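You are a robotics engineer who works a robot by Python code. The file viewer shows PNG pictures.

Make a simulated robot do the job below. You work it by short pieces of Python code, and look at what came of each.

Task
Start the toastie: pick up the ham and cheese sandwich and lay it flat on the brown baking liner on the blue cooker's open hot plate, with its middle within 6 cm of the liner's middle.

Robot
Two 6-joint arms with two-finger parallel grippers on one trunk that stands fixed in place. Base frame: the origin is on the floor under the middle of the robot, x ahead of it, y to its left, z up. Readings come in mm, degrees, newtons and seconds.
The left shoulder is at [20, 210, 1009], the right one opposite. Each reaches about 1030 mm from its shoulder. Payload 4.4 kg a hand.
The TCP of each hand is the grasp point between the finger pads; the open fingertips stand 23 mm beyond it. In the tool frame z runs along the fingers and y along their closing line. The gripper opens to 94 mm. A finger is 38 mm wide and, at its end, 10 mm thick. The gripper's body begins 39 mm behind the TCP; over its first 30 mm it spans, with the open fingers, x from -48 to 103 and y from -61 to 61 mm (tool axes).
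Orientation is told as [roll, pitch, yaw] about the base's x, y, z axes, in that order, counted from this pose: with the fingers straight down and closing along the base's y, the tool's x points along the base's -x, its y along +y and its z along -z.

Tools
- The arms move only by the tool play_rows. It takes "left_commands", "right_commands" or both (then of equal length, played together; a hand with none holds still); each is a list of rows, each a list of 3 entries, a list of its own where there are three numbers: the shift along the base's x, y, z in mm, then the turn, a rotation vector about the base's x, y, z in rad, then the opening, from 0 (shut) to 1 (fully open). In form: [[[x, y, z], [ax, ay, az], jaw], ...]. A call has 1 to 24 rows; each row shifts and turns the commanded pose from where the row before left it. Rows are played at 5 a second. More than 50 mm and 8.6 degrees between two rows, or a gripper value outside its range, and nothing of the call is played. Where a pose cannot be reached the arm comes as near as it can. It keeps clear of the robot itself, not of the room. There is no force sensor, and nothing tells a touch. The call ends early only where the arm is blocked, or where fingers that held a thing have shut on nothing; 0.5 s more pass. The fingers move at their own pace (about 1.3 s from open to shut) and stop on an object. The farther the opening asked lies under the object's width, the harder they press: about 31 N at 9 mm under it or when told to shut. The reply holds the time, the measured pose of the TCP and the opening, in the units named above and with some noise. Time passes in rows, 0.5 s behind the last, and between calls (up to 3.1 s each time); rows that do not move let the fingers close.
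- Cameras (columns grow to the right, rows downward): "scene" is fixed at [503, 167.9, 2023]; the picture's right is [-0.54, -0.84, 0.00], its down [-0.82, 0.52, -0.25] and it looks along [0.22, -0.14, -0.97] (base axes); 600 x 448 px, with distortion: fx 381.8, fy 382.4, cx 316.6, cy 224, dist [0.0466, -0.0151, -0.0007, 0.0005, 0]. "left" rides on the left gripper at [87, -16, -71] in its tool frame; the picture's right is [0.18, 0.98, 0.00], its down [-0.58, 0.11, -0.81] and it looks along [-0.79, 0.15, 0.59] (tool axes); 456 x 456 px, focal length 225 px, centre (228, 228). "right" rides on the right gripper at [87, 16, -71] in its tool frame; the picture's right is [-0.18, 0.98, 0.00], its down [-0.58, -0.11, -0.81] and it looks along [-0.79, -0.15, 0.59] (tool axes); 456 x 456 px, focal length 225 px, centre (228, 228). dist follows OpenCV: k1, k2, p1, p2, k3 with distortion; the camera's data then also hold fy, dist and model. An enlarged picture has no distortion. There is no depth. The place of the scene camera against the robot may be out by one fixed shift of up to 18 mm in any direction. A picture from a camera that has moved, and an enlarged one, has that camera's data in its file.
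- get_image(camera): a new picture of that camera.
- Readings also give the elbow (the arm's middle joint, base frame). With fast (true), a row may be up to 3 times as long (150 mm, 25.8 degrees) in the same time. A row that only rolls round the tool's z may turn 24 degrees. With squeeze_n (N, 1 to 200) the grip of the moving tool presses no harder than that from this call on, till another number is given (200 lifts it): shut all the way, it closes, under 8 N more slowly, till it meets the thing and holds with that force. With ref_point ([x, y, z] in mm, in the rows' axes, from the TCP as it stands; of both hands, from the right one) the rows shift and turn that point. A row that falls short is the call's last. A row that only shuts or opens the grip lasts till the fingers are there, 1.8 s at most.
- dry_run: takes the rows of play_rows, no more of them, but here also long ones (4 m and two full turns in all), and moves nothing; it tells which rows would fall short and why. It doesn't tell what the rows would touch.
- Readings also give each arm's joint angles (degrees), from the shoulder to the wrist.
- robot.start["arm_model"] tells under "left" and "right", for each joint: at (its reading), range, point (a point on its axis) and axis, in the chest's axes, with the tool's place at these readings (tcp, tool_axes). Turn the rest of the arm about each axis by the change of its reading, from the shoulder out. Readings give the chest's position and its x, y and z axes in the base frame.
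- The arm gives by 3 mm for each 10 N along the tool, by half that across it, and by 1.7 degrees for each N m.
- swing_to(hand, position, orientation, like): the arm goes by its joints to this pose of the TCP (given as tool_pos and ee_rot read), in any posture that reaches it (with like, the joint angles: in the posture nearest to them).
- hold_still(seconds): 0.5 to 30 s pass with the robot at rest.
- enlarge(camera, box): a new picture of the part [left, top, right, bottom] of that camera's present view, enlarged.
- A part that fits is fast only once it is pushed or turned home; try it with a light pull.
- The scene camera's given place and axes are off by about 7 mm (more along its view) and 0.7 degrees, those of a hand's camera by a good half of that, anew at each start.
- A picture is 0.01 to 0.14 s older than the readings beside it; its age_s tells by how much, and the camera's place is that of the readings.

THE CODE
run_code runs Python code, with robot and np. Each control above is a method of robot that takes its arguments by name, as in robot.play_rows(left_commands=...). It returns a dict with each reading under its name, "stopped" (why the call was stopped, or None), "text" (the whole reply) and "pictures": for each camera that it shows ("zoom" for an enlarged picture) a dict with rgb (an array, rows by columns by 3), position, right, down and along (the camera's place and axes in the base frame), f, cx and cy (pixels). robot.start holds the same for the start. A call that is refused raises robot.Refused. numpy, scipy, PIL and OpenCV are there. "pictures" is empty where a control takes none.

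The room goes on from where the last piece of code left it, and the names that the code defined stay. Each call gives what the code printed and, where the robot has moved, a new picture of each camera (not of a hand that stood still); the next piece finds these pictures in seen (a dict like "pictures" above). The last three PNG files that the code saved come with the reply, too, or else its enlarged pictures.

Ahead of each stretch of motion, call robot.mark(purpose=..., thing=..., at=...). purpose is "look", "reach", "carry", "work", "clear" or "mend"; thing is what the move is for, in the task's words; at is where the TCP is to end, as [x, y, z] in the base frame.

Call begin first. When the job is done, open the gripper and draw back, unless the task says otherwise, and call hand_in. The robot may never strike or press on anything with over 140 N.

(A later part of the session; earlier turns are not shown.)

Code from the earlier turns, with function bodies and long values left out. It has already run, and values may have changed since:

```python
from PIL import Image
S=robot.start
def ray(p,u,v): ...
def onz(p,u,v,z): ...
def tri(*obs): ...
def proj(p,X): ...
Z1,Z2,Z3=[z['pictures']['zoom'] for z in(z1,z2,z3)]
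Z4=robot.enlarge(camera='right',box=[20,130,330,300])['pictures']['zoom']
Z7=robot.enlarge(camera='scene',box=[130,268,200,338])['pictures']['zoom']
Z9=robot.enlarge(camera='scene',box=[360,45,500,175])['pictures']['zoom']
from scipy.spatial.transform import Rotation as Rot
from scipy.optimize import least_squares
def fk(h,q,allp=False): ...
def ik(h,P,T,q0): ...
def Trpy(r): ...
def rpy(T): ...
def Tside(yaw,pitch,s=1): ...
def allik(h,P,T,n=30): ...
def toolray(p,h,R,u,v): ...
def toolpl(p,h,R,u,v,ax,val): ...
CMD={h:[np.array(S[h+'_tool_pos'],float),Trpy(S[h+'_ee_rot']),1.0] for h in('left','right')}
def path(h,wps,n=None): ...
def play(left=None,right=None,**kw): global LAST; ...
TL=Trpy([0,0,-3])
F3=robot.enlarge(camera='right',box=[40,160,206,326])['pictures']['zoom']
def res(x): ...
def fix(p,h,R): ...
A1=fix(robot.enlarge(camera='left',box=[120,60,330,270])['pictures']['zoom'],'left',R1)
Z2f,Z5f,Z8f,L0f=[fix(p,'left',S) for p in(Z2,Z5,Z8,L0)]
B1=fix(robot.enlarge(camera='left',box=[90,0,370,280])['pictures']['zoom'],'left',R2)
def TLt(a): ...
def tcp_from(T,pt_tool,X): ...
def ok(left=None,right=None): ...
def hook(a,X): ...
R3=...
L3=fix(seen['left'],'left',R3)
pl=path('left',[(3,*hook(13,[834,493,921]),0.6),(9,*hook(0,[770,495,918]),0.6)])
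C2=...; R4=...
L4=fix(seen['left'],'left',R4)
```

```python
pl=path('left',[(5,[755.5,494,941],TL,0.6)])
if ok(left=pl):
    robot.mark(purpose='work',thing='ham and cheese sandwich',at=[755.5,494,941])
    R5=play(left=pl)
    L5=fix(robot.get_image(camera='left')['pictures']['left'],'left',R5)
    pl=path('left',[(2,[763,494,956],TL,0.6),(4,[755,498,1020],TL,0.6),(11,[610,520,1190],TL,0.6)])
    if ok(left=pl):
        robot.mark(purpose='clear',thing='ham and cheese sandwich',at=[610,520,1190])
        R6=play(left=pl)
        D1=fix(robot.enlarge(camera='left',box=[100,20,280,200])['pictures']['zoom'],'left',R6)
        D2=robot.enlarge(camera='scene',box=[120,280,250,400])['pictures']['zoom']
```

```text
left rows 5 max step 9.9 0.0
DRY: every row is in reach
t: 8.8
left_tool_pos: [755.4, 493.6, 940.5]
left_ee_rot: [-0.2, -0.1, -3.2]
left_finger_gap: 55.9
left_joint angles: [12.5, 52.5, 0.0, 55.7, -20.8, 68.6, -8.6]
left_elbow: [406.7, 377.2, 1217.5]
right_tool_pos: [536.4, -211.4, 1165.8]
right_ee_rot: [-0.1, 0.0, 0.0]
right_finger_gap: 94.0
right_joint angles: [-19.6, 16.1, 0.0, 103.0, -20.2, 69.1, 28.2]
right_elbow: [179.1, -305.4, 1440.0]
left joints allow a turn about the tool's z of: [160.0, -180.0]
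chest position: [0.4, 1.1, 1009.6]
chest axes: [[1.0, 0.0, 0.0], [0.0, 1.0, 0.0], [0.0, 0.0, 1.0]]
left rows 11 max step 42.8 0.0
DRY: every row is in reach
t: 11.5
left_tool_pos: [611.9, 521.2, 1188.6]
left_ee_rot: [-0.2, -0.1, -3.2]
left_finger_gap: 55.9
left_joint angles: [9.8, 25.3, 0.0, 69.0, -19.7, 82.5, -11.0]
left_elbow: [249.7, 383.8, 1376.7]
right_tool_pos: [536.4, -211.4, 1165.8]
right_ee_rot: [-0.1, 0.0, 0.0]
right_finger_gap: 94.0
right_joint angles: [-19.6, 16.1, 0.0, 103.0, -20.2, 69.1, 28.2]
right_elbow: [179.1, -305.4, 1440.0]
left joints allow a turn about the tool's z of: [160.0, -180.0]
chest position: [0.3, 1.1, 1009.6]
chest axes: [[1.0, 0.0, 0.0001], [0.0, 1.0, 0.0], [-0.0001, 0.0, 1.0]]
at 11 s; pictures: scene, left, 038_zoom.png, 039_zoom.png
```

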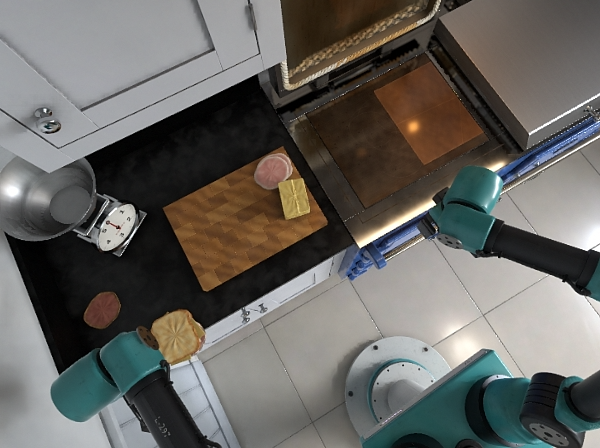

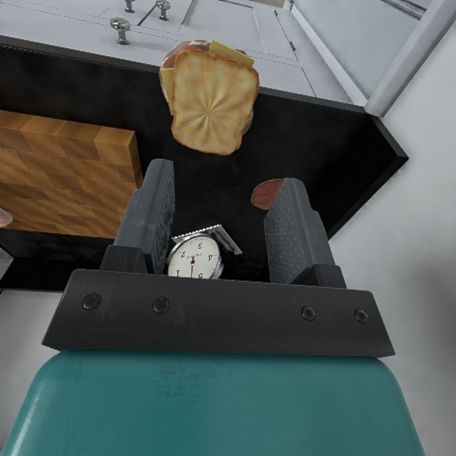

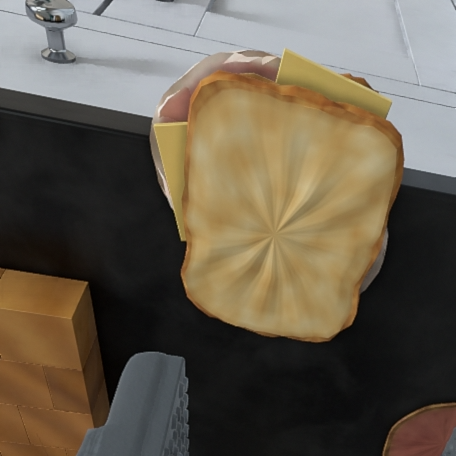

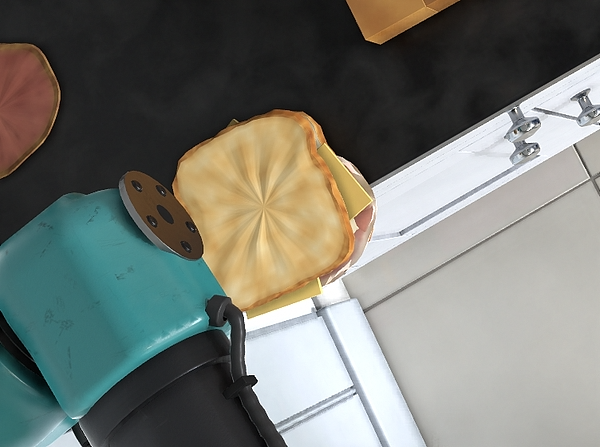

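```python
print('centre',onz(D1,275,234,956),onz(D2,263,209,956))
for q in[(215,73),(290,84),(360,107),(402,140),(328,341),(200,312)]:print(q,onz(D1,*q,947))
print('cheese',onz(D1,285,49,931),onz(D1,391,102,931))
print('edge',[onz(D1,*q,911) for q in[(0,108),(150,134),(405,185),(455,195)]])
q0=np.array(R6['right_joint angles'])
for P,y in[([545,470,960],8),([530,460,1000],8)]:
    q1,e=ik('right',np.array(P),Tside(y,0),[-61,85,0,55,61,-64,36]);print(q1,e,rpy(Tside(y,0)))
    for s in np.linspace(0,1,11):
        p,T,pts=fk('right',q0+(q1-q0)*s,1);print(round(s,1),p.round(),T[:,2],pts[3].round(),pts[5].round())
```

```text
centre [673.43 501.96 956.  ] [682.02 499.65 956.  ]
(215, 73) [610.27 471.61 947.  ]
(290, 84) [610.18 504.85 947.  ]
(360, 107) [614.91 537.47 947.  ]
(402, 140) [625.61 559.74 947.  ]
(328, 341) [742.04 538.96 947.  ]
(200, 312) [731.13 458.8  947.  ]
cheese [602.13 501.38 931.  ] [615.99 553.34 931.  ]
edge [array([649.21, 356.83, 911.  ]), array([651.64, 432.08, 911.  ]), array([659.64, 572.38, 911.  ]), array([661.33, 602.1 , 911.  ])]
[-62.3   81.79   0.    57.94  63.4  -65.88  34.77] 2.2555578682104412e-13 [ 90.   0. -82.]
0.0 [ 537. -210. 1167.] [ 0.  0. -1.] [ 180. -305. 1440.] [ 537. -210. 1344.]
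0.1 [ 587. -108. 1150.] [ 0.13  0.22 -0.97] [ 220. -268. 1430.] [ 564. -147. 1321.]
0.2 [ 625.   -5. 1139.] [ 0.24  0.41 -0.88] [ 253. -225. 1417.] [ 582.  -78. 1295.]
0.3 [ 652.   94. 1132.] [ 0.35  0.56 -0.75] [ 279. -176. 1400.] [ 589.   -6. 1264.]
0.4 [ 668.  185. 1125.] [ 0.46  0.66 -0.6 ] [ 297. -124. 1379.] [ 587.   69. 1231.]
0.5 [ 673.  266. 1115.] [ 0.56  0.7  -0.44] [ 307.  -70. 1354.] [ 573.  143. 1194.]
0.6 [ 669.  334. 1100.] [ 0.67  0.68 -0.3 ] [ 308.  -15. 1326.] [ 550.  214. 1153.]
0.7 [ 654.  389. 1077.] [ 0.78  0.6  -0.18] [ 301.   38. 1294.] [ 517.  282. 1109.]
0.8 [ 629.  429. 1045.] [ 0.87  0.48 -0.1 ] [ 287.   88. 1258.] [ 475.  345. 1063.]
0.9 [ 593.  456. 1006.] [ 0.95  0.32 -0.04] [ 265.  133. 1219.] [ 425.  399. 1013.]
1.0 [545. 470. 960.] [ 0.99  0.14 -0.  ] [ 238.  172. 1176.] [370. 445. 960.]
[-63.47  76.8    0.    62.77  64.51 -66.48  34.24] 4.73870264691908e-13 [ 90.   0. -82.]
0.0 [ 537. -210. 1167.] [ 0.  0. -1.] [ 180. -305. 1440.] [ 537. -210. 1344.]
0.1 [ 583. -109. 1152.] [ 0.13  0.22 -0.97] [ 216. -270. 1432.] [ 560. -148. 1323.]
0.2 [ 618.   -7. 1143.] [ 0.24  0.41 -0.88] [ 247. -228. 1420.] [ 575.  -81. 1298.]
0.3 [ 642.   90. 1139.] [ 0.35  0.57 -0.75] [ 271. -182. 1406.] [ 580.  -10. 1271.]
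0.4 [ 656.  180. 1136.] [ 0.46  0.66 -0.59] [ 287. -132. 1388.] [ 575.   62. 1241.]
0.5 [ 660.  259. 1131.] [ 0.56  0.7  -0.44] [ 295.  -80. 1368.] [ 560.  135. 1208.]
0.6 [ 654.  325. 1120.] [ 0.67  0.68 -0.29] [ 296.  -28. 1344.] [ 535.  205. 1172.]
0.7 [ 639.  379. 1102.] [ 0.78  0.6  -0.18] [ 289.   24. 1317.] [ 501.  272. 1133.]
0.8 [ 614.  419. 1075.] [ 0.87  0.48 -0.09] [ 275.   73. 1286.] [ 459.  333. 1092.]
0.9 [ 577.  445. 1041.] [ 0.95  0.32 -0.03] [ 254.  118. 1252.] [ 410.  388. 1047.]
1.0 [ 530.  460. 1000.] [0.99 0.14 0.  ] [ 228.  159. 1215.] [ 355.  435. 1000.]
at 11 s; pictures: none, as the robot has not moved
```

```python
import itertools
HP=np.array([[x,y,z] for x in(-19,19) for y in(-60,-47,47,60) for z in(23,0,-39)]+[[x,y,z] for x in(-48,30,103) for y in(-65,0,65) for z in(-39,-69)],float)
def boxd(X,lo,hi): return np.linalg.norm(np.maximum(0,np.maximum(np.array(lo)-X,X-np.array(hi))),axis=1).min()
for P in([545,482,950],[515,478,950],[500,476,960],[510,477,985]):
    q1,e=ik('right',np.array(P),Tside(8,0),[-61,85,0,55,61,-64,36]);d=[]
    for s in np.linspace(0,1,60):
        p,T=fk('right',q0+(q1-q0)*s);X=p+HP@T.T
        d.append([boxd(X,[600,425,911],[745,565,958]),boxd(X,[640,-700,800],[1200,800,911]),boxd(X,[590,480,1165],[635,562,1230]),boxd(X,[505,458,1227],[662,585,1400]),boxd(X,[720,-40,900],[1030,390,1000])])
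    print(P,q1.round(),np.min(d,0),fk('right',q1,1)[2][3])
```

```text
[545, 482, 950] [-63.  84.   0.  54.  64. -65.  33.] [ 0.   33.26 49.14 93.75 35.92] [ 236.89  179.97 1159.91]
[515, 478, 950] [-65.  82.   0.  59.  65. -68.  36.] [ 0.   51.66 56.08 93.41 52.41] [ 221.7   181.73 1175.64]
[500, 476, 960] [-66.  81.   0.  62.  65. -69.  37.] [ 5.72 66.78 50.97 87.74 64.09] [ 212.91  180.15 1189.21]
[510, 477, 985] [-65.  79.   0.  61.  66. -68.  34.] [16.32 78.02 36.78 74.59 70.23] [ 216.03  173.09 1200.62]
at 11 s; pictures: none, as the robot has not moved
```

```python
TG=Tside(8,0);PS=np.array([520,360,1000.])
q1,e=ik('right',PS,TG,[-61,85,0,55,61,-64,36]);d=[]
for s in np.linspace(0,1,60):
    p,T=fk('right',q0+(q1-q0)*s);X=p+HP@T.T
    d.append([boxd(X,[600,425,911],[745,565,958]),boxd(X,[640,-700,800],[1200,800,911]),boxd(X,[590,480,1165],[635,562,1230]),boxd(X,[505,458,1227],[662,585,1400]),boxd(X,[720,-40,900],[1030,390,1000])])
print(q1,e,np.min(d,0))
if np.min(d)>45:
    robot.mark(purpose='reach',thing='ham and cheese sandwich',at=[624,493,933])
    R7=robot.swing_to(hand='right',position=PS.tolist(),orientation=rpy(TG).tolist(),like=q1.tolist());print(R7['text'])
    CMD['right']=[PS,TG,1.0]
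    pr=path('right',[(3,[530,450,955],TG,1.0),(6,[556,483.5,934],TG,1.0)])
    if R7['stopped'] is None and np.linalg.norm(np.array(R7['right_tool_pos'])-PS)<5 and ok(right=pr):
        R8=play(right=pr)
        E1=fix(robot.enlarge(camera='right',box=[120,60,350,290])['pictures']['zoom'],'right',R8)
        E2=fix(robot.get_image(camera='left')['pictures']['left'],'left',R8);Image.fromarray(E2['rgb']).save('left.png');Image.fromarray(E1['rgb']).save('rz.png')
```

```text
[-61.01  67.39   0.    85.22  57.8  -71.59  47.18] 5.321446946831289e-13 [ 57.55  78.29 110.7  117.49  80.75]
t: 16.0
left_tool_pos: [612.1, 521.2, 1188.6]
left_ee_rot: [-0.2, -0.1, -3.2]
left_finger_gap: 55.9
left_joint angles: [9.8, 25.3, 0.0, 69.0, -19.7, 82.6, -11.0]
left_elbow: [252.2, 386.9, 1374.9]
right_tool_pos: [520.4, 359.4, 999.6]
right_ee_rot: [90.0, 0.2, -82.0]
right_finger_gap: 94.0
right_joint angles: [-61.0, 67.4, 0.0, 84.9, 57.9, -71.5, 47.1]
right_elbow: [236.8, 110.1, 1276.5]
chest position: [0.4, 1.1, 1009.6]
chest axes: [[1.0, 0.0, 0.0], [0.0, 1.0, 0.0], [0.0, 0.0, 1.0]]
right rows 6 max step 44.4 0.0
DRY: every row is in reach
t: 17.6
left_tool_pos: [612.1, 521.2, 1188.6]
left_ee_rot: [-0.2, -0.1, -3.2]
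left_finger_gap: 55.9
left_joint angles: [9.8, 25.3, 0.0, 69.0, -19.7, 82.6, -11.0]
left_elbow: [253.8, 384.9, 1376.6]
right_tool_pos: [555.5, 483.9, 934.1]
right_ee_rot: [90.0, 0.1, -82.0]
right_finger_gap: 94.0
right_joint angles: [-61.7, 86.3, 0.0, 51.5, 63.7, -64.7, 33.1]
right_elbow: [241.5, 181.3, 1140.2]
right joints allow a turn about the tool's z of: [140.0, -200.0]
chest position: [0.4, 1.1, 1009.6]
chest axes: [[1.0, 0.0, 0.0], [0.0, 1.0, 0.0], [0.0, 0.0, 1.0]]
at 18 s; pictures: scene, right, left.png, rz.png
```

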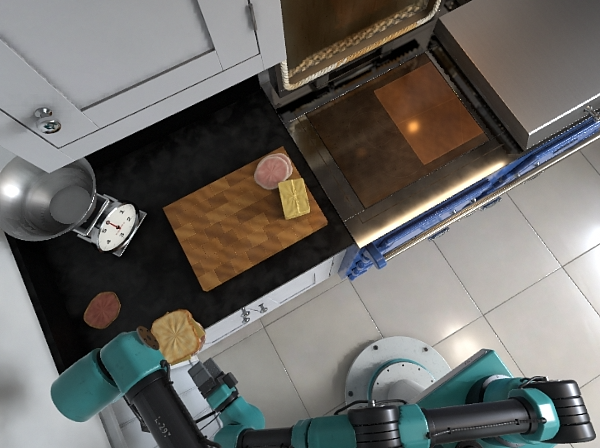

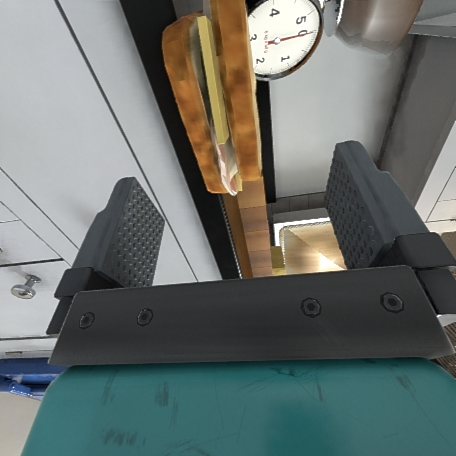

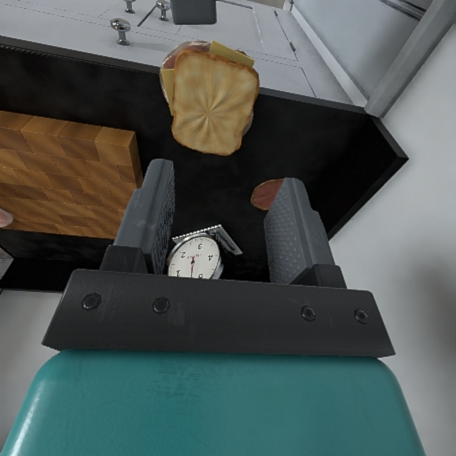

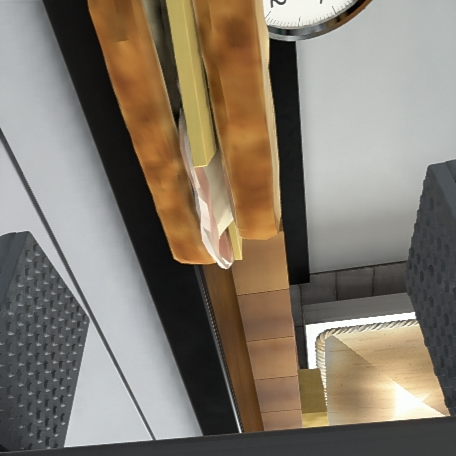

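```python
def onx(p,u,v,x):
    o,d=ray(p,u,v);return o+d*(x-o[0])/d[0]
print('cam',E1['position'])
print('cheese corner',tri((E1,205,166),(D1,285,52)))
print('bottom',[onx(E1,*q,x) for q,x in[((104,62),614),((130,140),615),((160,225),617),((174,260),622)]])
print('top',[onx(E1,*q,x) for q,x in[((257,30),618),((270,130),612),((278,225),612)]])
print('counter top edge',[onx(E1,*q,x) for q,x in[((195,268),651),((233,430),645)]],'under',[onx(E1,*q,x) for q,x in[((42,0),660),((202,430),645)]])
print('right finger in left cam',onz(E2,174,24,991),onz(E2,216,24,991),'true',[np.array(R8['right_tool_pos'])+TG@[x,57,23] for x in(-19,19)])
Rr=fix(seen['right'],'right',R8)
print('cheese 2',tri((Rr,205,17),(D1,391,102)))
Z10=robot.enlarge(camera='scene',box=[300,20,560,280])['pictures']['zoom']
```

```text
cam [479.99 556.5  945.97]
cheese corner (array([603.3, 500.8, 929.5]), [0.7, 0.7])
bottom [array([614.  , 528.05, 907.26]), array([615.  , 506.64, 907.15]), array([617.  , 475.34, 907.41]), array([622.  , 456.15, 907.08])]
top [array([618.  , 526.85, 948.24]), array([612.  , 503.21, 948.85]), array([612.  , 471.31, 948.33])]
counter top edge [array([651.  , 429.35, 907.89]), array([645.  , 294.19, 904.47])] under [array([660.  , 539.21, 880.33]), array([645.  , 297.39, 883.46])]
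right finger in left cam [580.44 467.87 991.  ] [575.8 505.3 991. ] true [array([580.92, 468.29, 991.1 ]), array([575.63, 505.92, 991.1 ])]
cheese 2 (array([615.8, 552.9, 931.6]), [0.4, 0.4])
at 18 s; pictures: 047_zoom.png
```

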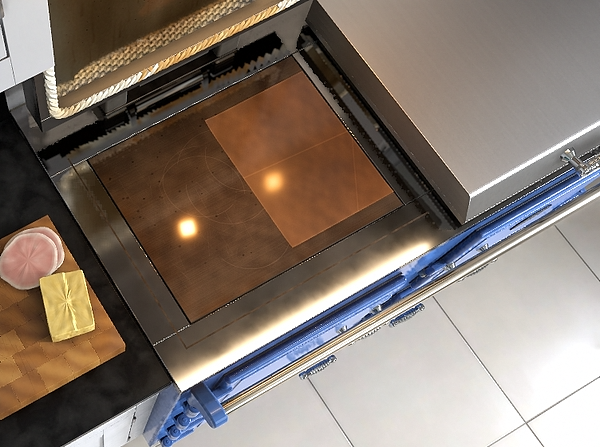

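```python
PG=np.array([625,492.5,929.5])
pr=path('right',[(6,PG,TG,0.8)])
pr[0].append([[0,0,0],[0,0,0],0.0]);pr[1].append([PG,TG,0.0])
if ok(right=pr):
    robot.mark(purpose='reach',thing='ham and cheese sandwich',at=PG.tolist())
    R9=play(right=pr,squeeze_n=14)
    G1=fix(robot.enlarge(camera='left',box=[100,0,300,200])['pictures']['zoom'],'left',R9)
```

```text
right rows 6 max step 16.8 0.0
DRY: every row is in reach
t: 22.4
left_tool_pos: [612.1, 521.2, 1188.6]
left_ee_rot: [-0.2, -0.1, -3.2]
left_finger_gap: 55.9
left_joint angles: [9.8, 25.3, 0.0, 69.0, -19.7, 82.6, -11.0]
left_elbow: [252.3, 385.3, 1373.2]
right_tool_pos: [624.4, 491.4, 930.0]
right_ee_rot: [89.9, -0.1, -81.8]
right_finger_gap: 28.1
right_joint angles: [-57.1, 92.5, 0.0, 35.3, 64.7, -57.0, 24.5]
right_elbow: [270.7, 180.9, 1086.5]
right joints allow a turn about the tool's z of: [140.0, -190.0]
chest position: [0.4, 1.1, 1009.6]
chest axes: [[1.0, 0.0, 0.0], [0.0, 1.0, 0.0], [0.0, 0.0, 1.0]]
at 22 s; pictures: scene, right, 050_zoom.png
```

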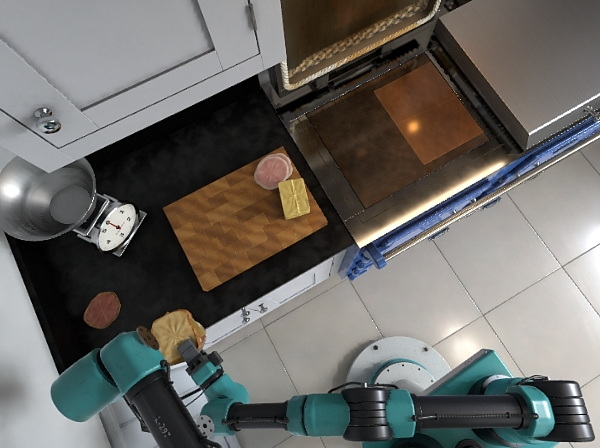

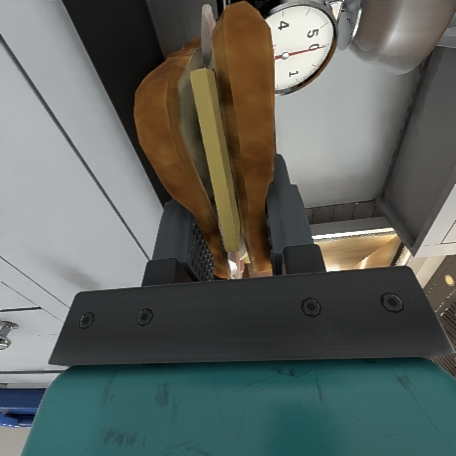

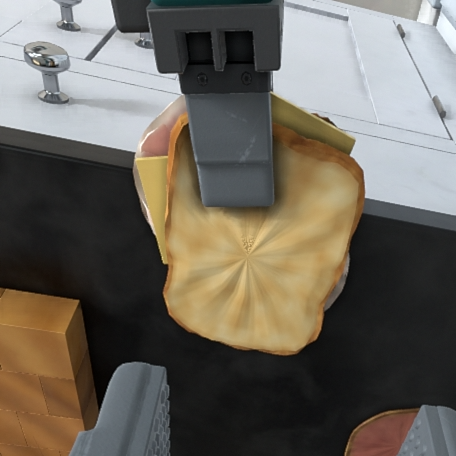

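```python
pr=path('right',[(3,[626,491,962],TG,0.0),(7,[640,450,1025],Tside(6,0),0.0)])
if ok(right=pr):
    robot.mark(purpose='carry',thing='ham and cheese sandwich',at=[835,-470,965])
    R10=play(right=pr)
    H1=fix(robot.get_image(camera='left')['pictures']['left'],'left',R10);Image.fromarray(H1['rgb']).save('left.png')
    H2=robot.enlarge(camera='scene',box=[120,280,260,400])['pictures']['zoom'];Image.fromarray(H2['rgb']).save('sz.png')
```

```text
right rows 7 max step 25.6 0.7
DRY: every row is in reach
t: 24.3
left_tool_pos: [612.1, 521.1, 1188.6]
left_ee_rot: [-0.2, -0.1, -3.2]
left_finger_gap: 55.9
left_joint angles: [9.8, 25.3, 0.0, 69.0, -19.7, 82.6, -11.0]
left_elbow: [252.3, 385.3, 1373.2]
right_tool_pos: [639.2, 448.8, 1025.8]
right_ee_rot: [90.0, 0.0, -83.9]
right_finger_gap: 20.9
right_joint angles: [-56.1, 80.5, 0.0, 46.1, 65.7, -57.7, 23.0]
right_elbow: [278.6, 142.9, 1173.7]
right joints allow a turn about the tool's z of: [150.0, -190.0]
chest position: [0.4, 1.0, 1009.6]
chest axes: [[1.0, 0.0, 0.0], [0.0, 1.0, 0.0001], [0.0, -0.0001, 1.0]]
at 25 s; pictures: scene, right, left.png, sz.png
```

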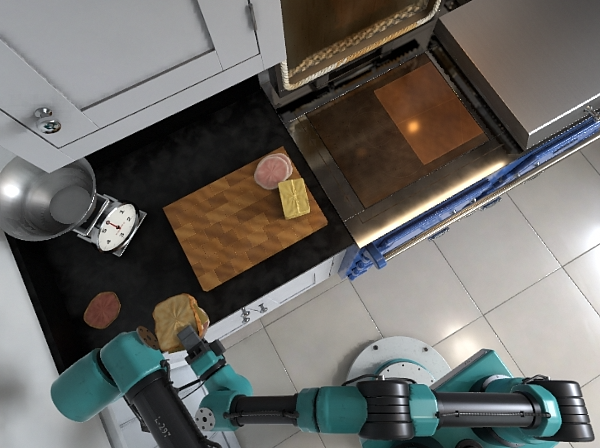

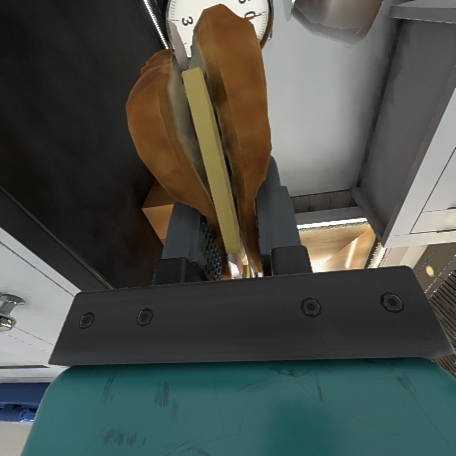

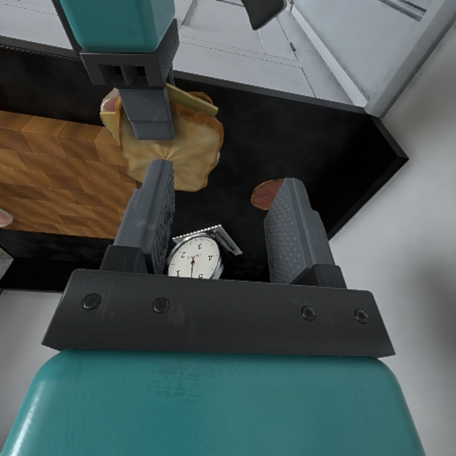

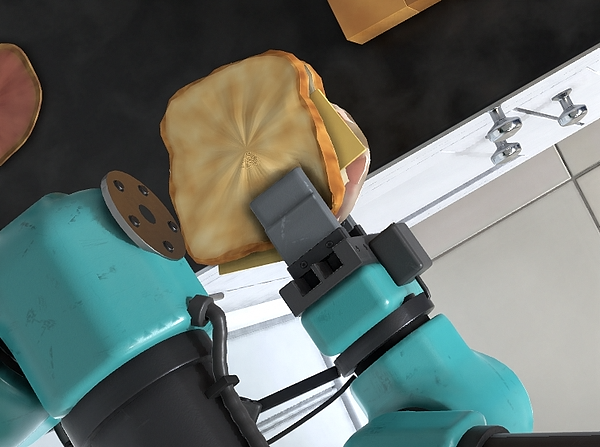

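```python
Z4f=fix(Z4,'right',S);F3f=fix(F3,'right',S)
for z in(900,908,915): print(z,[onz(F3f,*q,z).round() for q in[(339,70),(442,277),(42,104)]])
pr=path('right',[(7,[715,215,1055],Tside(-5,1),0.0),(14,[775,-95,1055],Tside(-19,4),0.0),(24,[822,-430,1015],Tside(-33,10),0.0)])
if ok(right=pr):
    robot.mark(purpose='carry',thing='ham and cheese sandwich',at=[835,-470,965])
    R11=play(right=pr,squeeze_n=7)
    I1=robot.enlarge(camera='scene',box=[330,40,530,220])['pictures']['zoom']
    I2=fix(robot.enlarge(camera='right',box=[0,0,300,300])['pictures']['zoom'],'right',R11)
```

```text
900 [array([ 732., -382.,  900.]), array([1046., -398.,  900.]), array([ 721., -618.,  900.])]
908 [array([ 725., -377.,  908.]), array([1032., -393.,  908.]), array([ 715., -608.,  908.])]
915 [array([ 719., -374.,  915.]), array([1019., -389.,  915.]), array([ 709., -599.,  915.])]
right rows 24 max step 48.0 2.2
DRY: every row is in reach
t: 29.9
left_tool_pos: [612.1, 521.2, 1188.6]
left_ee_rot: [-0.2, -0.1, -3.2]
left_finger_gap: 55.9
left_joint angles: [9.8, 25.3, 0.0, 69.0, -19.7, 82.6, -11.0]
left_elbow: [252.3, 385.3, 1373.2]
right_tool_pos: [821.9, -429.7, 1015.9]
right_ee_rot: [80.1, 0.2, -122.9]
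right_finger_gap: 21.1
right_joint angles: [4.7, 45.7, 0.0, 79.3, 43.7, -45.5, 38.9]
right_elbow: [381.9, -336.3, 1274.6]
right joints allow a turn about the tool's z of: [130.0, -210.0]
chest position: [0.4, 1.1, 1009.6]
chest axes: [[1.0, 0.0, 0.0], [0.0, 1.0, 0.0], [0.0, 0.0, 1.0]]
at 30 s; pictures: scene, right, 059_zoom.png, 060_zoom.png
```

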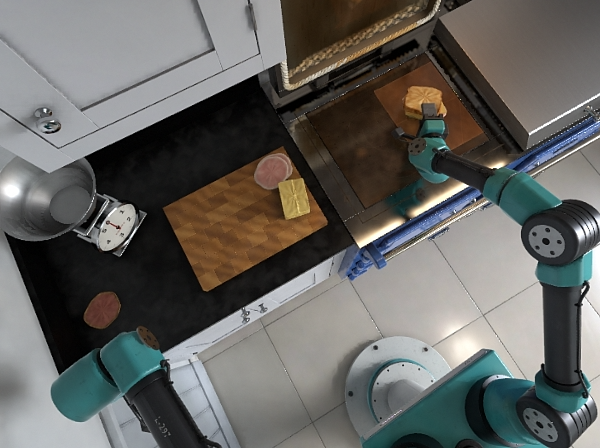

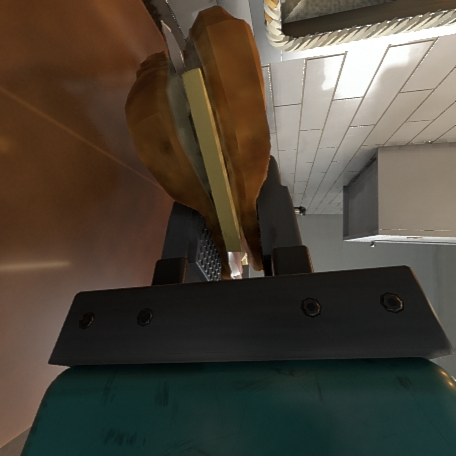

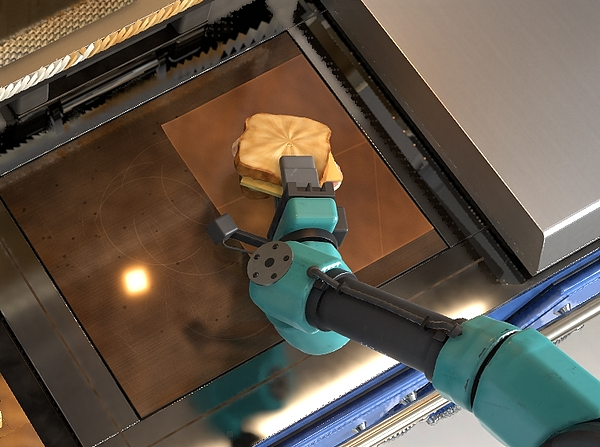

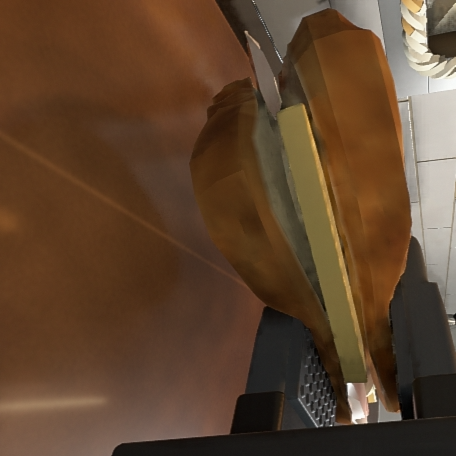

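```python
# calibrate the scene camera on known points
TR=Trpy(R11['right_ee_rot']);PR=np.array(R11['right_tool_pos'])
T10=Trpy(R10['right_ee_rot']);P10=np.array(R10['right_tool_pos'])
pts=[(I1,280,157,PR+TR@[18.5,19.5,22]),(I1,313,156,PR+TR@[-18.5,19.5,22]),(H2,249,204,P10+T10@[18.5,19.5,22]),(H2,299,166,P10+T10@[-18.5,19.5,22]),
(D2,321,292,[603.3,500.8,929.5]),(D2,247,319,[615.8,552.9,931]),(Z7,461,186,[749.2,426,931.5]),(Z7,274,403,[710,537,930])]
def scfix(p,x):
    q=dict(p);D=Rot.from_rotvec(np.radians(x[3:])).as_matrix();q['position']=p['position']+x[:3]
    for k in('right','down','along'):q[k]=D@p[k]
    return q
def rs(x):
    o=[]
    for p,u,v,X in pts:
        a,d=ray(scfix(p,x),u,v);o+=list(np.cross(np.array(X)-a,d)/1.2)
    return np.r_[o,x[:3]/9,x[3:]/.6]
rr=least_squares(rs,np.zeros(6));SX=rr.x;print(SX,rr.fun.round(1))
Z9f=scfix(Z9,SX);Z3f=scfix(Z3,SX)
print('corners',tri((Z9f,282,409),(F3f,339,70)),tri((Z9f,107,156),(F3f,442,277)),tri((Z9f,484,299),(F3f,42,104)))
for z in(900,905,910,915):
    a=np.array([onz(I2,0,133,z),onz(I2,230,277,z)]);b=np.array([onz(F3f,343,203,z),onz(F3f,404,202,z)]);c=np.array([onz(Z9f,187,272,z),onz(Z9f,390,180,z)])
    f=lambda a:a[0,0]+(a[1,0]-a[0,0])*(-410-a[0,1])/(a[1,1]-a[0,1])
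    print(z,'crease x',round(f(a),1),round(f(b),1),round(f(c),1),'middle',np.mean([onz(Z9f,*q,z) for q in[(282,409),(107,156),(303,57),(484,299)]],0))
R9r=fix(R9['pictures']['right'],'right',R9) if 'right' in R9['pictures'] else None
R11r=fix(seen['right'],'right',R11)
for zt in(60,90,115):
    print(zt,toolpl(R11r,'right',R11,217,6,2,zt),toolpl(R11r,'right',R11,243,2,2,zt),toolpl(R11r,'right',R11,140,63,2,zt))
```

```text
[-9.96  4.3   5.36 -0.15  0.07 -0.32] [ 0.9  0.   0.3 -0.7 -0.2 -0.1  0.5 -0.3 -0.  -1.3 -0.1 -0.3  0.2 -0.3 -0.1  0.9 -0.1  0.1 -0.4  1.1  0.2 -0.1 -0.1 -0.1 -1.1  0.5  0.6 -0.2  0.1
 -0.5]
corners (array([ 718.5, -374.7,  916. ]), [1.5, 1.5]) (array([1016.7, -389.7,  917. ]), [1.7, 1.7]) (array([ 706. , -596.8,  918.4]), [1.5, 1.5])
900 crease x 882.0 894.7 880.0 middle [ 866.82 -505.72  900.  ]
905 crease x 879.2 887.5 878.0 middle [ 865.16 -502.71  905.  ]
910 crease x 876.4 880.3 876.0 middle [ 863.5  -499.71  910.  ]
915 crease x 873.6 873.1 874.0 middle [ 861.85 -496.7   915.  ]
60 [62.24  2.75 60.  ] [61.42 13.08 60.  ] [ 50.28 -36.99  60.  ]
90 [57.68  0.78 90.  ] [56.66 13.61 90.  ] [ 42.83 -48.54  90.  ]
115 [ 53.87  -0.86 115.  ] [ 52.69  14.05 115.  ] [ 36.63 -58.16 115.  ]
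at 30 s; pictures: none, as the robot has not moved
```

```python
TP=Tside(-35,20);PP=np.array([845,-485,981.5])
pr=path('right',[(7,PP,TP,0.0)])
for j in(0.45,0.7,1.0):
    pr[0].append([[0,0,0],[0,0,0],j]);pr[1].append([PP,TP,j])
pr=(pr[0][:7]+pr[0][-1:],pr[1][:7]+pr[1][-1:])
print('lowest',(PP+np.array([[0,-57,23],[0,-65,-39],[0,-75,-100]])@TP.T))
if ok(right=pr):
    robot.mark(purpose='carry',thing='ham and cheese sandwich',at=PP.tolist())
    R12=play(right=pr)
    J1=scfix(robot.enlarge(camera='scene',box=[360,45,500,175])['pictures']['zoom'],SX)
```

```text
right rows 7 max step 14.6 2.2
lowest [[ 846.73 -486.21  920.07]
 [ 796.77 -451.23  933.76]
 [ 747.01 -416.39  945.23]]
DRY: every row is in reach
t: 32.4
left_tool_pos: [612.1, 521.2, 1188.6]
left_ee_rot: [-0.2, -0.1, -3.2]
left_finger_gap: 55.9
left_joint angles: [9.8, 25.3, 0.0, 69.0, -19.7, 82.6, -11.0]
left_elbow: [252.3, 385.3, 1373.2]
right_tool_pos: [845.2, -485.8, 982.4]
right_ee_rot: [70.1, 0.2, -125.1]
right_finger_gap: 93.7
right_joint angles: [10.2, 49.4, 0.0, 66.3, 62.0, -32.9, 20.2]
right_elbow: [396.5, -367.5, 1243.1]
right joints allow a turn about the tool's z of: [150.0, -190.0]
chest position: [0.4, 1.1, 1009.6]
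chest axes: [[1.0, 0.0, 0.0], [0.0, 1.0, 0.0], [0.0, 0.0, 1.0]]
at 32 s; pictures: scene, right, 064_zoom.png
```

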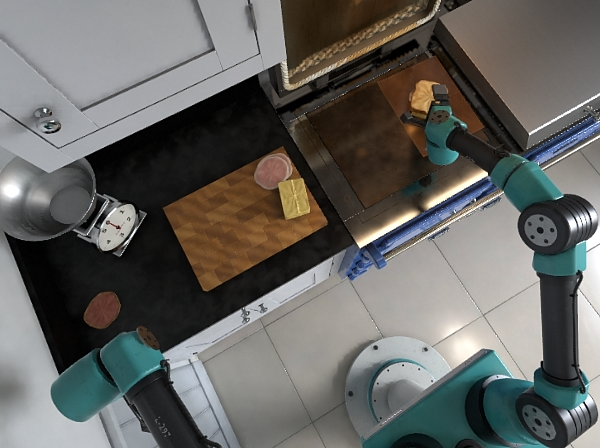

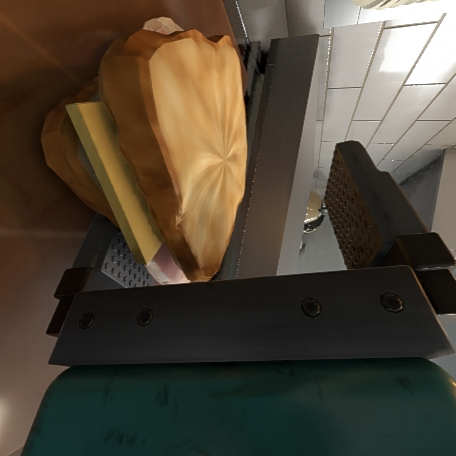

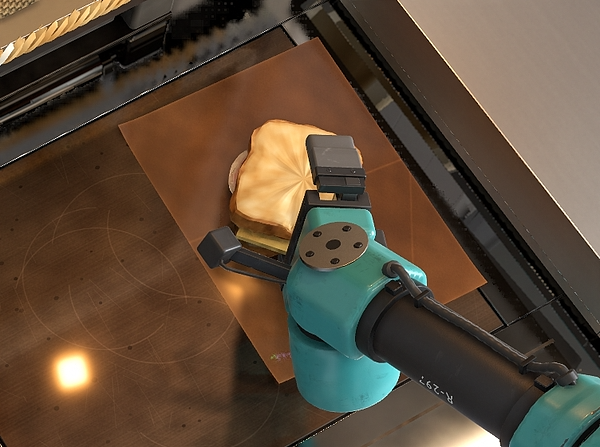

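```python
def liner(p,qs):
    c=np.array([onz(p,*q,915) for q in qs]);v=c[1]-c[0]+c[2]-c[3];return c.round(1),c.mean(0),np.degrees(np.arctan2(v[1],v[0]))
print(liner(Z9f,[(282,409),(107,156),(303,57),(484,299)]))
print(liner(J1,[(280,383),(119,125),(316,38),(487,283)]))
R12r=fix(seen['right'],'right',R12)
T12=Trpy(R12['right_ee_rot']);P12=np.array(R12['right_tool_pos'])
c=tri((J1,299,177),(R12r,223,160));print('centre',c,T12.T@(c[0]-P12))
c=tri((J1,235,235),(R12r,70,104));print('cheese',c,T12.T@(c[0]-P12))
I1f=scfix(I1,SX)
c=tri((I1f,240,181),(R11r,186,71));print('cheese held',c,TR.T@(c[0]-PR))
J2=fix(robot.enlarge(camera='right',box=[0,60,260,320])['pictures']['zoom'],'right',R12)
J3=scfix(robot.enlarge(camera='scene',box=[400,50,490,135])['pictures']['zoom'],SX)
```

```text
(array([[ 718.7, -376.8,  915. ],
       [1017.9, -392.6,  915. ],
       [1005. , -616.8,  915. ],
       [ 705.8, -600.5,  915. ]]), array([ 861.85, -496.7 ,  915.  ]), np.float64(-3.066488896751653))
(array([[ 740.2, -390.6,  915. ],
       [1039.5, -421.8,  915. ],
       [1015.4, -640.6,  915. ],
       [ 717.1, -613.3,  915. ]]), array([ 878.06, -516.58,  915.  ]), np.float64(-5.588508836458375))
centre (array([ 879.6, -502.8,  963.2]), [3.4, 3.4]) [ 5.8  -5.17 42.2 ]
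cheese (array([ 865.3, -419.5,  961.7]), [2.0, 2.0]) [ 65.73 -27.06 -13.26]
cheese held (array([ 859.2, -380.8, 1010.5]), [1.5, 1.5]) [61.3  -4.71  5.65]
at 32 s; pictures: 066_zoom.png, 067_zoom.png
```

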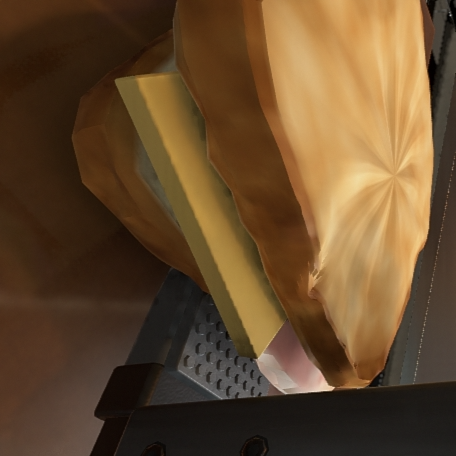

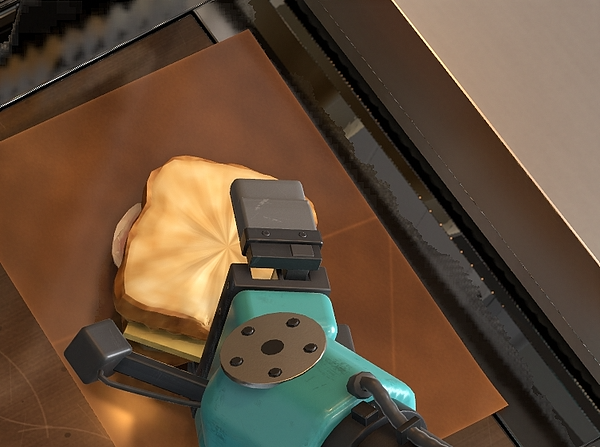

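```python
TIP=np.array([0,-57,23.]);X0=PP+TP@TIP;print(X0)
def low(p,d): T=Tside(-35,p);return X0+np.array(d)-T@TIP,T
pr=path('right',[(7,*low(38,[-17,17,-1]),1.0)])
print([round((p+t@TIP)[2],1) for p,t,j in pr[1]])
if ok(right=pr):
    robot.mark(purpose='clear',thing='ham and cheese sandwich',at=pr[1][-1][0].tolist())
    R13=play(right=pr)
    K1=scfix(robot.enlarge(camera='scene',box=[360,45,500,175])['pictures']['zoom'],SX)
```

```text
[ 846.73 -486.21  920.07]
right rows 7 max step 1.5 3.8
[np.float64(919.9), np.float64(919.4), np.float64(919.0), np.float64(918.7), np.float64(918.8), np.float64(919.0), np.float64(919.1)]
DRY: every row is in reach
t: 34.1
left_tool_pos: [612.0, 521.1, 1188.7]
left_ee_rot: [-0.2, -0.1, -3.2]
left_finger_gap: 55.9
left_joint angles: [9.8, 25.3, 0.0, 69.0, -19.7, 82.6, -11.0]
left_elbow: [252.3, 385.3, 1373.2]
right_tool_pos: [844.3, -479.3, 979.3]
right_ee_rot: [52.2, 0.0, -124.9]
right_finger_gap: 93.7
right_joint angles: [13.8, 48.9, 0.0, 58.9, 109.3, -29.3, -26.0]
right_elbow: [387.7, -389.4, 1238.3]
right joints allow a turn about the tool's z of: [200.0, -140.0]
chest position: [0.4, 1.1, 1009.6]
chest axes: [[1.0, -0.0001, 0.0], [0.0001, 1.0, 0.0], [0.0, 0.0, 1.0]]
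at 34 s; pictures: scene, right, 070_zoom.png
```

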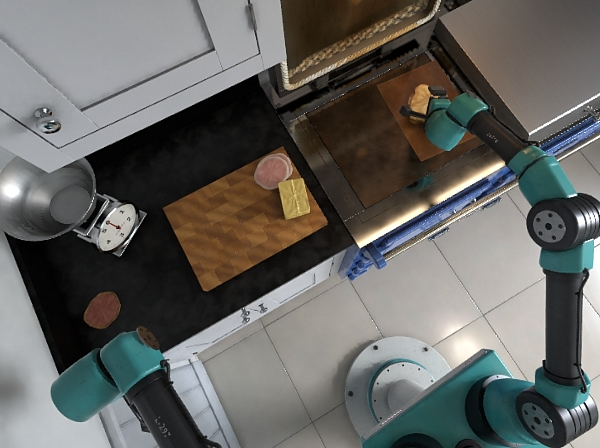

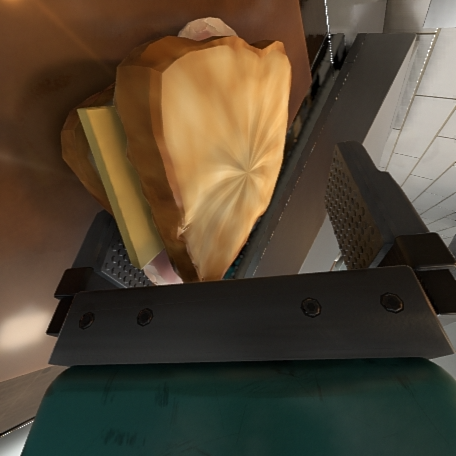

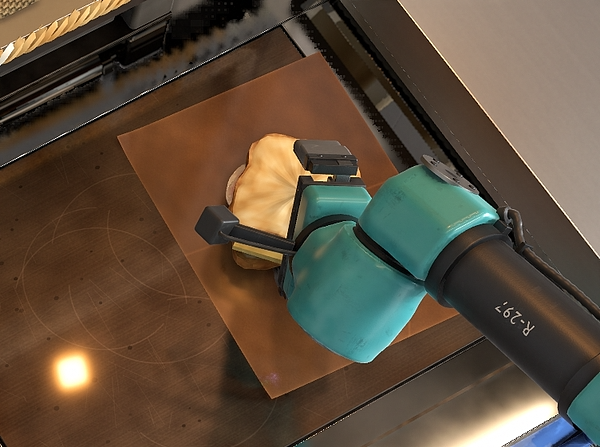

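```python
print([onz(K1,*q,915) for q in[(272,399),(117,136),(319,53)]],(onz(K1,272,399,915)+onz(K1,319,53,915))/2)
R13r=fix(seen['right'],'right',R13)
T13=Trpy(R13['right_ee_rot']);P13=np.array(R13['right_tool_pos'])
c=tri((K1,296,190),(R13r,247,172));print('centre',c,T13.T@(c[0]-P13))
c=tri((K1,233,249),(R13r,83,109));print('cheese',c,T13.T@(c[0]-P13))
for Rr_,R_,uv in[(R11r,R11,(232,251)),(R12r,R12,(144,263)),(R13r,R13,(138,267))]:
    print('cheese near corner',toolpl(Rr_,'right',R_,*uv,0,12))
q=np.array(R13['right_joint angles'])
for p,d in[(50,[-24,25,-1]),(58,[-31,34,-1]),(65,[-40,40,-1]),(65,[-70,60,60])]:
    P,T=low(p,d);q,e=ik('right',P,T,q);print(p,P,q.round(),e,fk('right',q,1)[2][5])
K2=fix(robot.enlarge(camera='right',box=[40,130,240,330])['pictures']['zoom'],'right',R13)
im=np.clip((K2['rgb']/255.)**0.6*255,0,255).astype('uint8');Image.fromarray(im).save('k2.png')
```

```text
[array([ 731.46, -375.08,  915.  ]), array([1030.65, -413.21,  915.  ]), array([1000.16, -632.73,  915.  ])] [ 865.81 -503.91  915.  ]
centre (array([ 869.4, -488.4,  968.2]), [2.7, 2.7]) [ 6.9   7.04 27.18]
cheese (array([ 859.5, -415.3,  953.7]), [1.2, 1.2]) [ 61.19 -35.03  -3.39]
cheese near corner [ 12.    -0.93 -23.33]
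cheese near corner [ 12.   -34.99 -26.17]
cheese near corner [ 12.   -38.82 -26.54]
50 [ 846.39 -477.78  973.33] [ 16.  51.   0.  52. 133. -37. -49.] 4.774335239429597e-13 [ 753.21 -412.52 1108.92]
58 [ 845.35 -472.95  968.78] [ 16.  53.   0.  48. 143. -46. -58.] 1.368556679378427e-12 [ 768.53 -419.15 1118.89]
65 [ 841.09 -470.27  964.01] [ 17.  55.   0.  43. 149. -54. -63.] 8.059324856789728e-13 [ 779.83 -427.36 1124.42]
65 [ 811.09 -450.27 1025.01] [ 14.  47.   0.  52. 148. -54. -60.] 6.774692465907152e-13 [ 749.83 -407.36 1185.42]
at 34 s; pictures: k2.png
```

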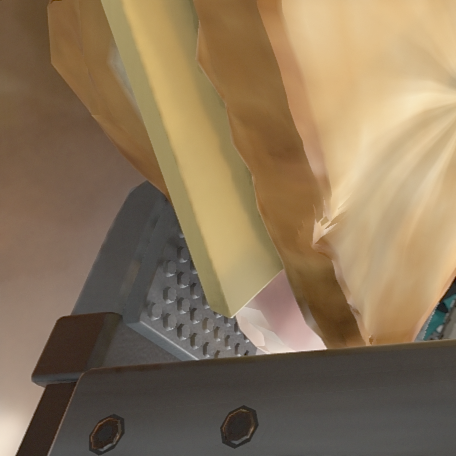

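```python
pr=path('right',[(6,*low(56,[-27,24,-1]),1.0),(9,*low(57,[-40,33,-1]),1.0)])
print([round((p+t@TIP)[2],1) for p,t,j in pr[1]])
if ok(right=pr):
    robot.mark(purpose='clear',thing='ham and cheese sandwich',at=pr[1][-1][0].tolist())
    R14=play(right=pr)
    M1=scfix(robot.enlarge(camera='scene',box=[360,45,500,175])['pictures']['zoom'],SX)
```

```text
right rows 9 max step 7.2 4.3
[np.float64(918.9), np.float64(918.6), np.float64(918.4), np.float64(918.6), np.float64(918.9), np.float64(919.1), np.float64(919.1), np.float64(919.1), np.float64(919.1)]
DRY: every row is in reach
t: 36.3
left_tool_pos: [612.1, 521.2, 1188.6]
left_ee_rot: [-0.2, -0.1, -3.2]
left_finger_gap: 55.9
left_joint angles: [9.8, 25.3, 0.0, 69.0, -19.7, 82.6, -11.0]
left_elbow: [252.3, 385.3, 1373.2]
right_tool_pos: [835.3, -472.3, 969.8]
right_ee_rot: [32.9, 0.1, -124.9]
right_finger_gap: 93.7
right_joint angles: [16.3, 51.4, 0.0, 51.5, 141.1, -43.3, -55.5]
right_elbow: [393.5, -401.8, 1212.5]
right joints allow a turn about the tool's z of: [220.0, -110.0]
chest position: [0.4, 1.1, 1009.6]
chest axes: [[1.0, 0.0, 0.0], [0.0, 1.0, 0.0], [0.0, 0.0, 1.0]]
at 36 s; pictures: scene, right, 075_zoom.png
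```

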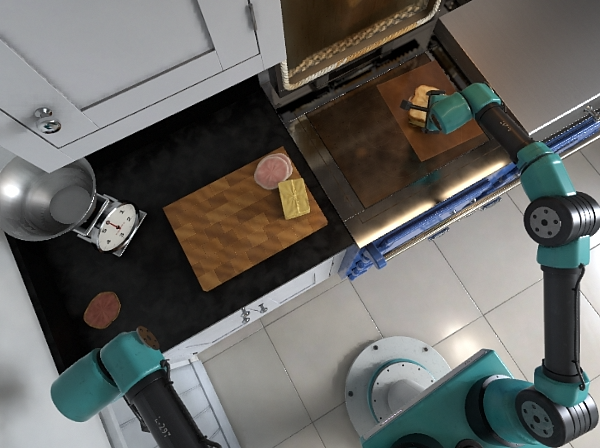

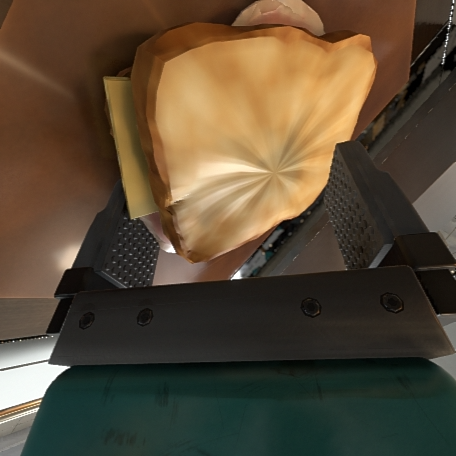

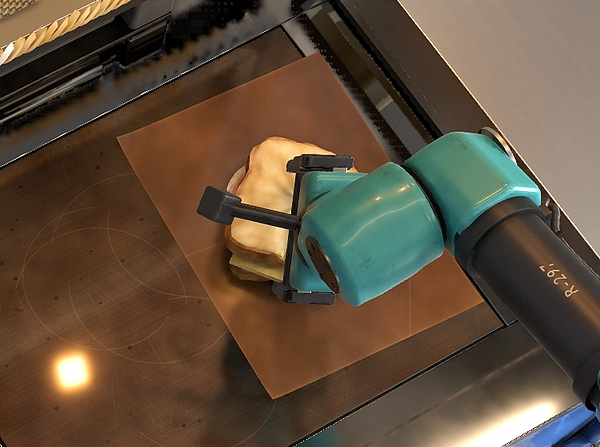

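```python
R14r=fix(seen['right'],'right',R14)
print(toolpl(R14r,'right',R14,131,218,0,12),tri((M1,229,262),(R14r,105,77)))
pr=path('right',[(5,*low(56,[-65,51,0]),1.0),(8,*low(55,[-92,70,40]),1.0),(14,*low(55,[-200,135,170]),1.0)])
print([(p+t@TIP).round().tolist() for p,t,j in pr[1]])
if ok(right=pr):
    robot.mark(purpose='clear',thing='ham and cheese sandwich',at=pr[1][-1][0].tolist())
    R15=play(right=pr)
    N1=scfix(robot.enlarge(camera='scene',box=[360,45,500,175])['pictures']['zoom'],SX)
```

```text
[ 12.   -46.06   0.32] (array([ 856.1, -412.4,  938. ]), [0.7, 0.7])
right rows 14 max step 40.6 0.4
[[805.0, -452.0, 919.0], [801.0, -449.0, 919.0], [795.0, -445.0, 919.0], [789.0, -440.0, 920.0], [782.0, -435.0, 920.0], [774.0, -430.0, 927.0], [766.0, -424.0, 943.0], [755.0, -416.0, 960.0], [739.0, -406.0, 981.0], [716.0, -392.0, 1008.0], [692.0, -378.0, 1037.0], [669.0, -365.0, 1064.0], [653.0, -355.0, 1083.0], [647.0, -351.0, 1090.0]]
DRY: every row is in reach
t: 39.5
left_tool_pos: [612.1, 521.2, 1188.6]
left_ee_rot: [-0.2, -0.1, -3.2]
left_finger_gap: 55.9
left_joint angles: [9.8, 25.3, 0.0, 69.0, -19.7, 82.6, -11.0]
left_elbow: [252.3, 385.3, 1373.2]
right_tool_pos: [674.2, -369.8, 1142.0]
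right_ee_rot: [34.9, 0.4, -125.0]
right_finger_gap: 93.7
right_joint angles: [4.8, 22.6, 0.0, 84.3, 131.3, -46.5, -38.8]
right_elbow: [236.3, -368.2, 1394.8]
right joints allow a turn about the tool's z of: [210.0, -130.0]
chest position: [0.4, 1.1, 1009.6]
chest axes: [[1.0, 0.0, -0.0001], [0.0, 1.0, 0.0], [0.0001, 0.0, 1.0]]
at 39 s; pictures: scene, right, 079_zoom.png
```

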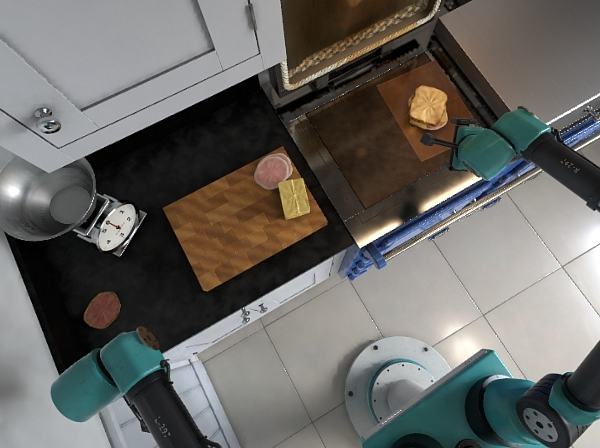

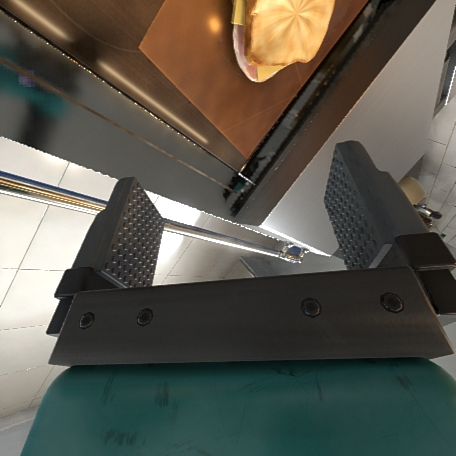

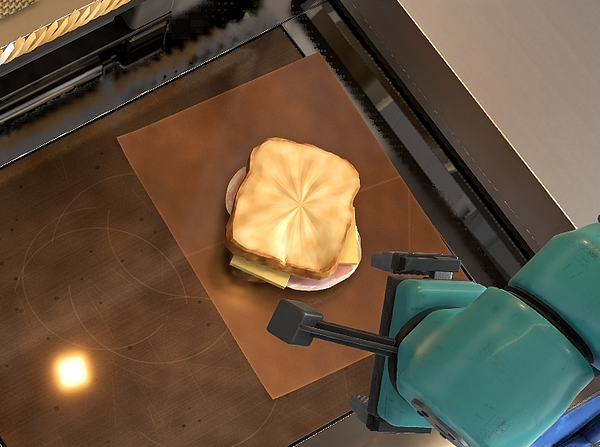

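```python
R15r=fix(seen['right'],'right',R15)
c=tri((N1,299,204),(R15r,296,15));a,b,d=[onz(N1,*q,915) for q in[(273,399),(117,137),(319,53)]];m=(a+d)/2
print('sandwich top centre',c,'liner middle',m,'offset',np.linalg.norm((c[0]-m)[:2]))
print('liner shift',np.linalg.norm(m[:2]-[861.85,-496.7]),'turn',np.degrees(np.arctan2(*(b-a)[[1,0]]))+3.07)
print('cheese',tri((N1,284,287),(R15r,234,24)))
robot.enlarge(camera='scene',box=[395,72,465,142]);
```

```text
sandwich top centre (array([ 866.8, -498.8,  944.9]), [1.4, 1.4]) liner middle [ 865.57 -504.29  915.  ] offset 5.624738498771371
liner shift 8.448493908608544 turn -3.9384825536709136
cheese (array([ 815.6, -452.7,  915.3]), [1.0, 1.0])
at 39 s; pictures: 081_zoom.png
```

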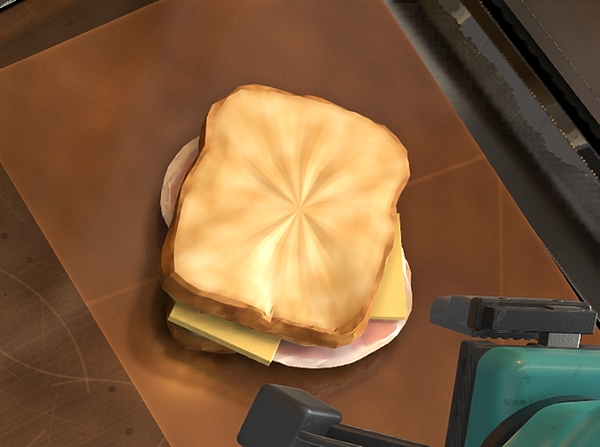

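Request:
hand_in()

```text
Handed in.
```

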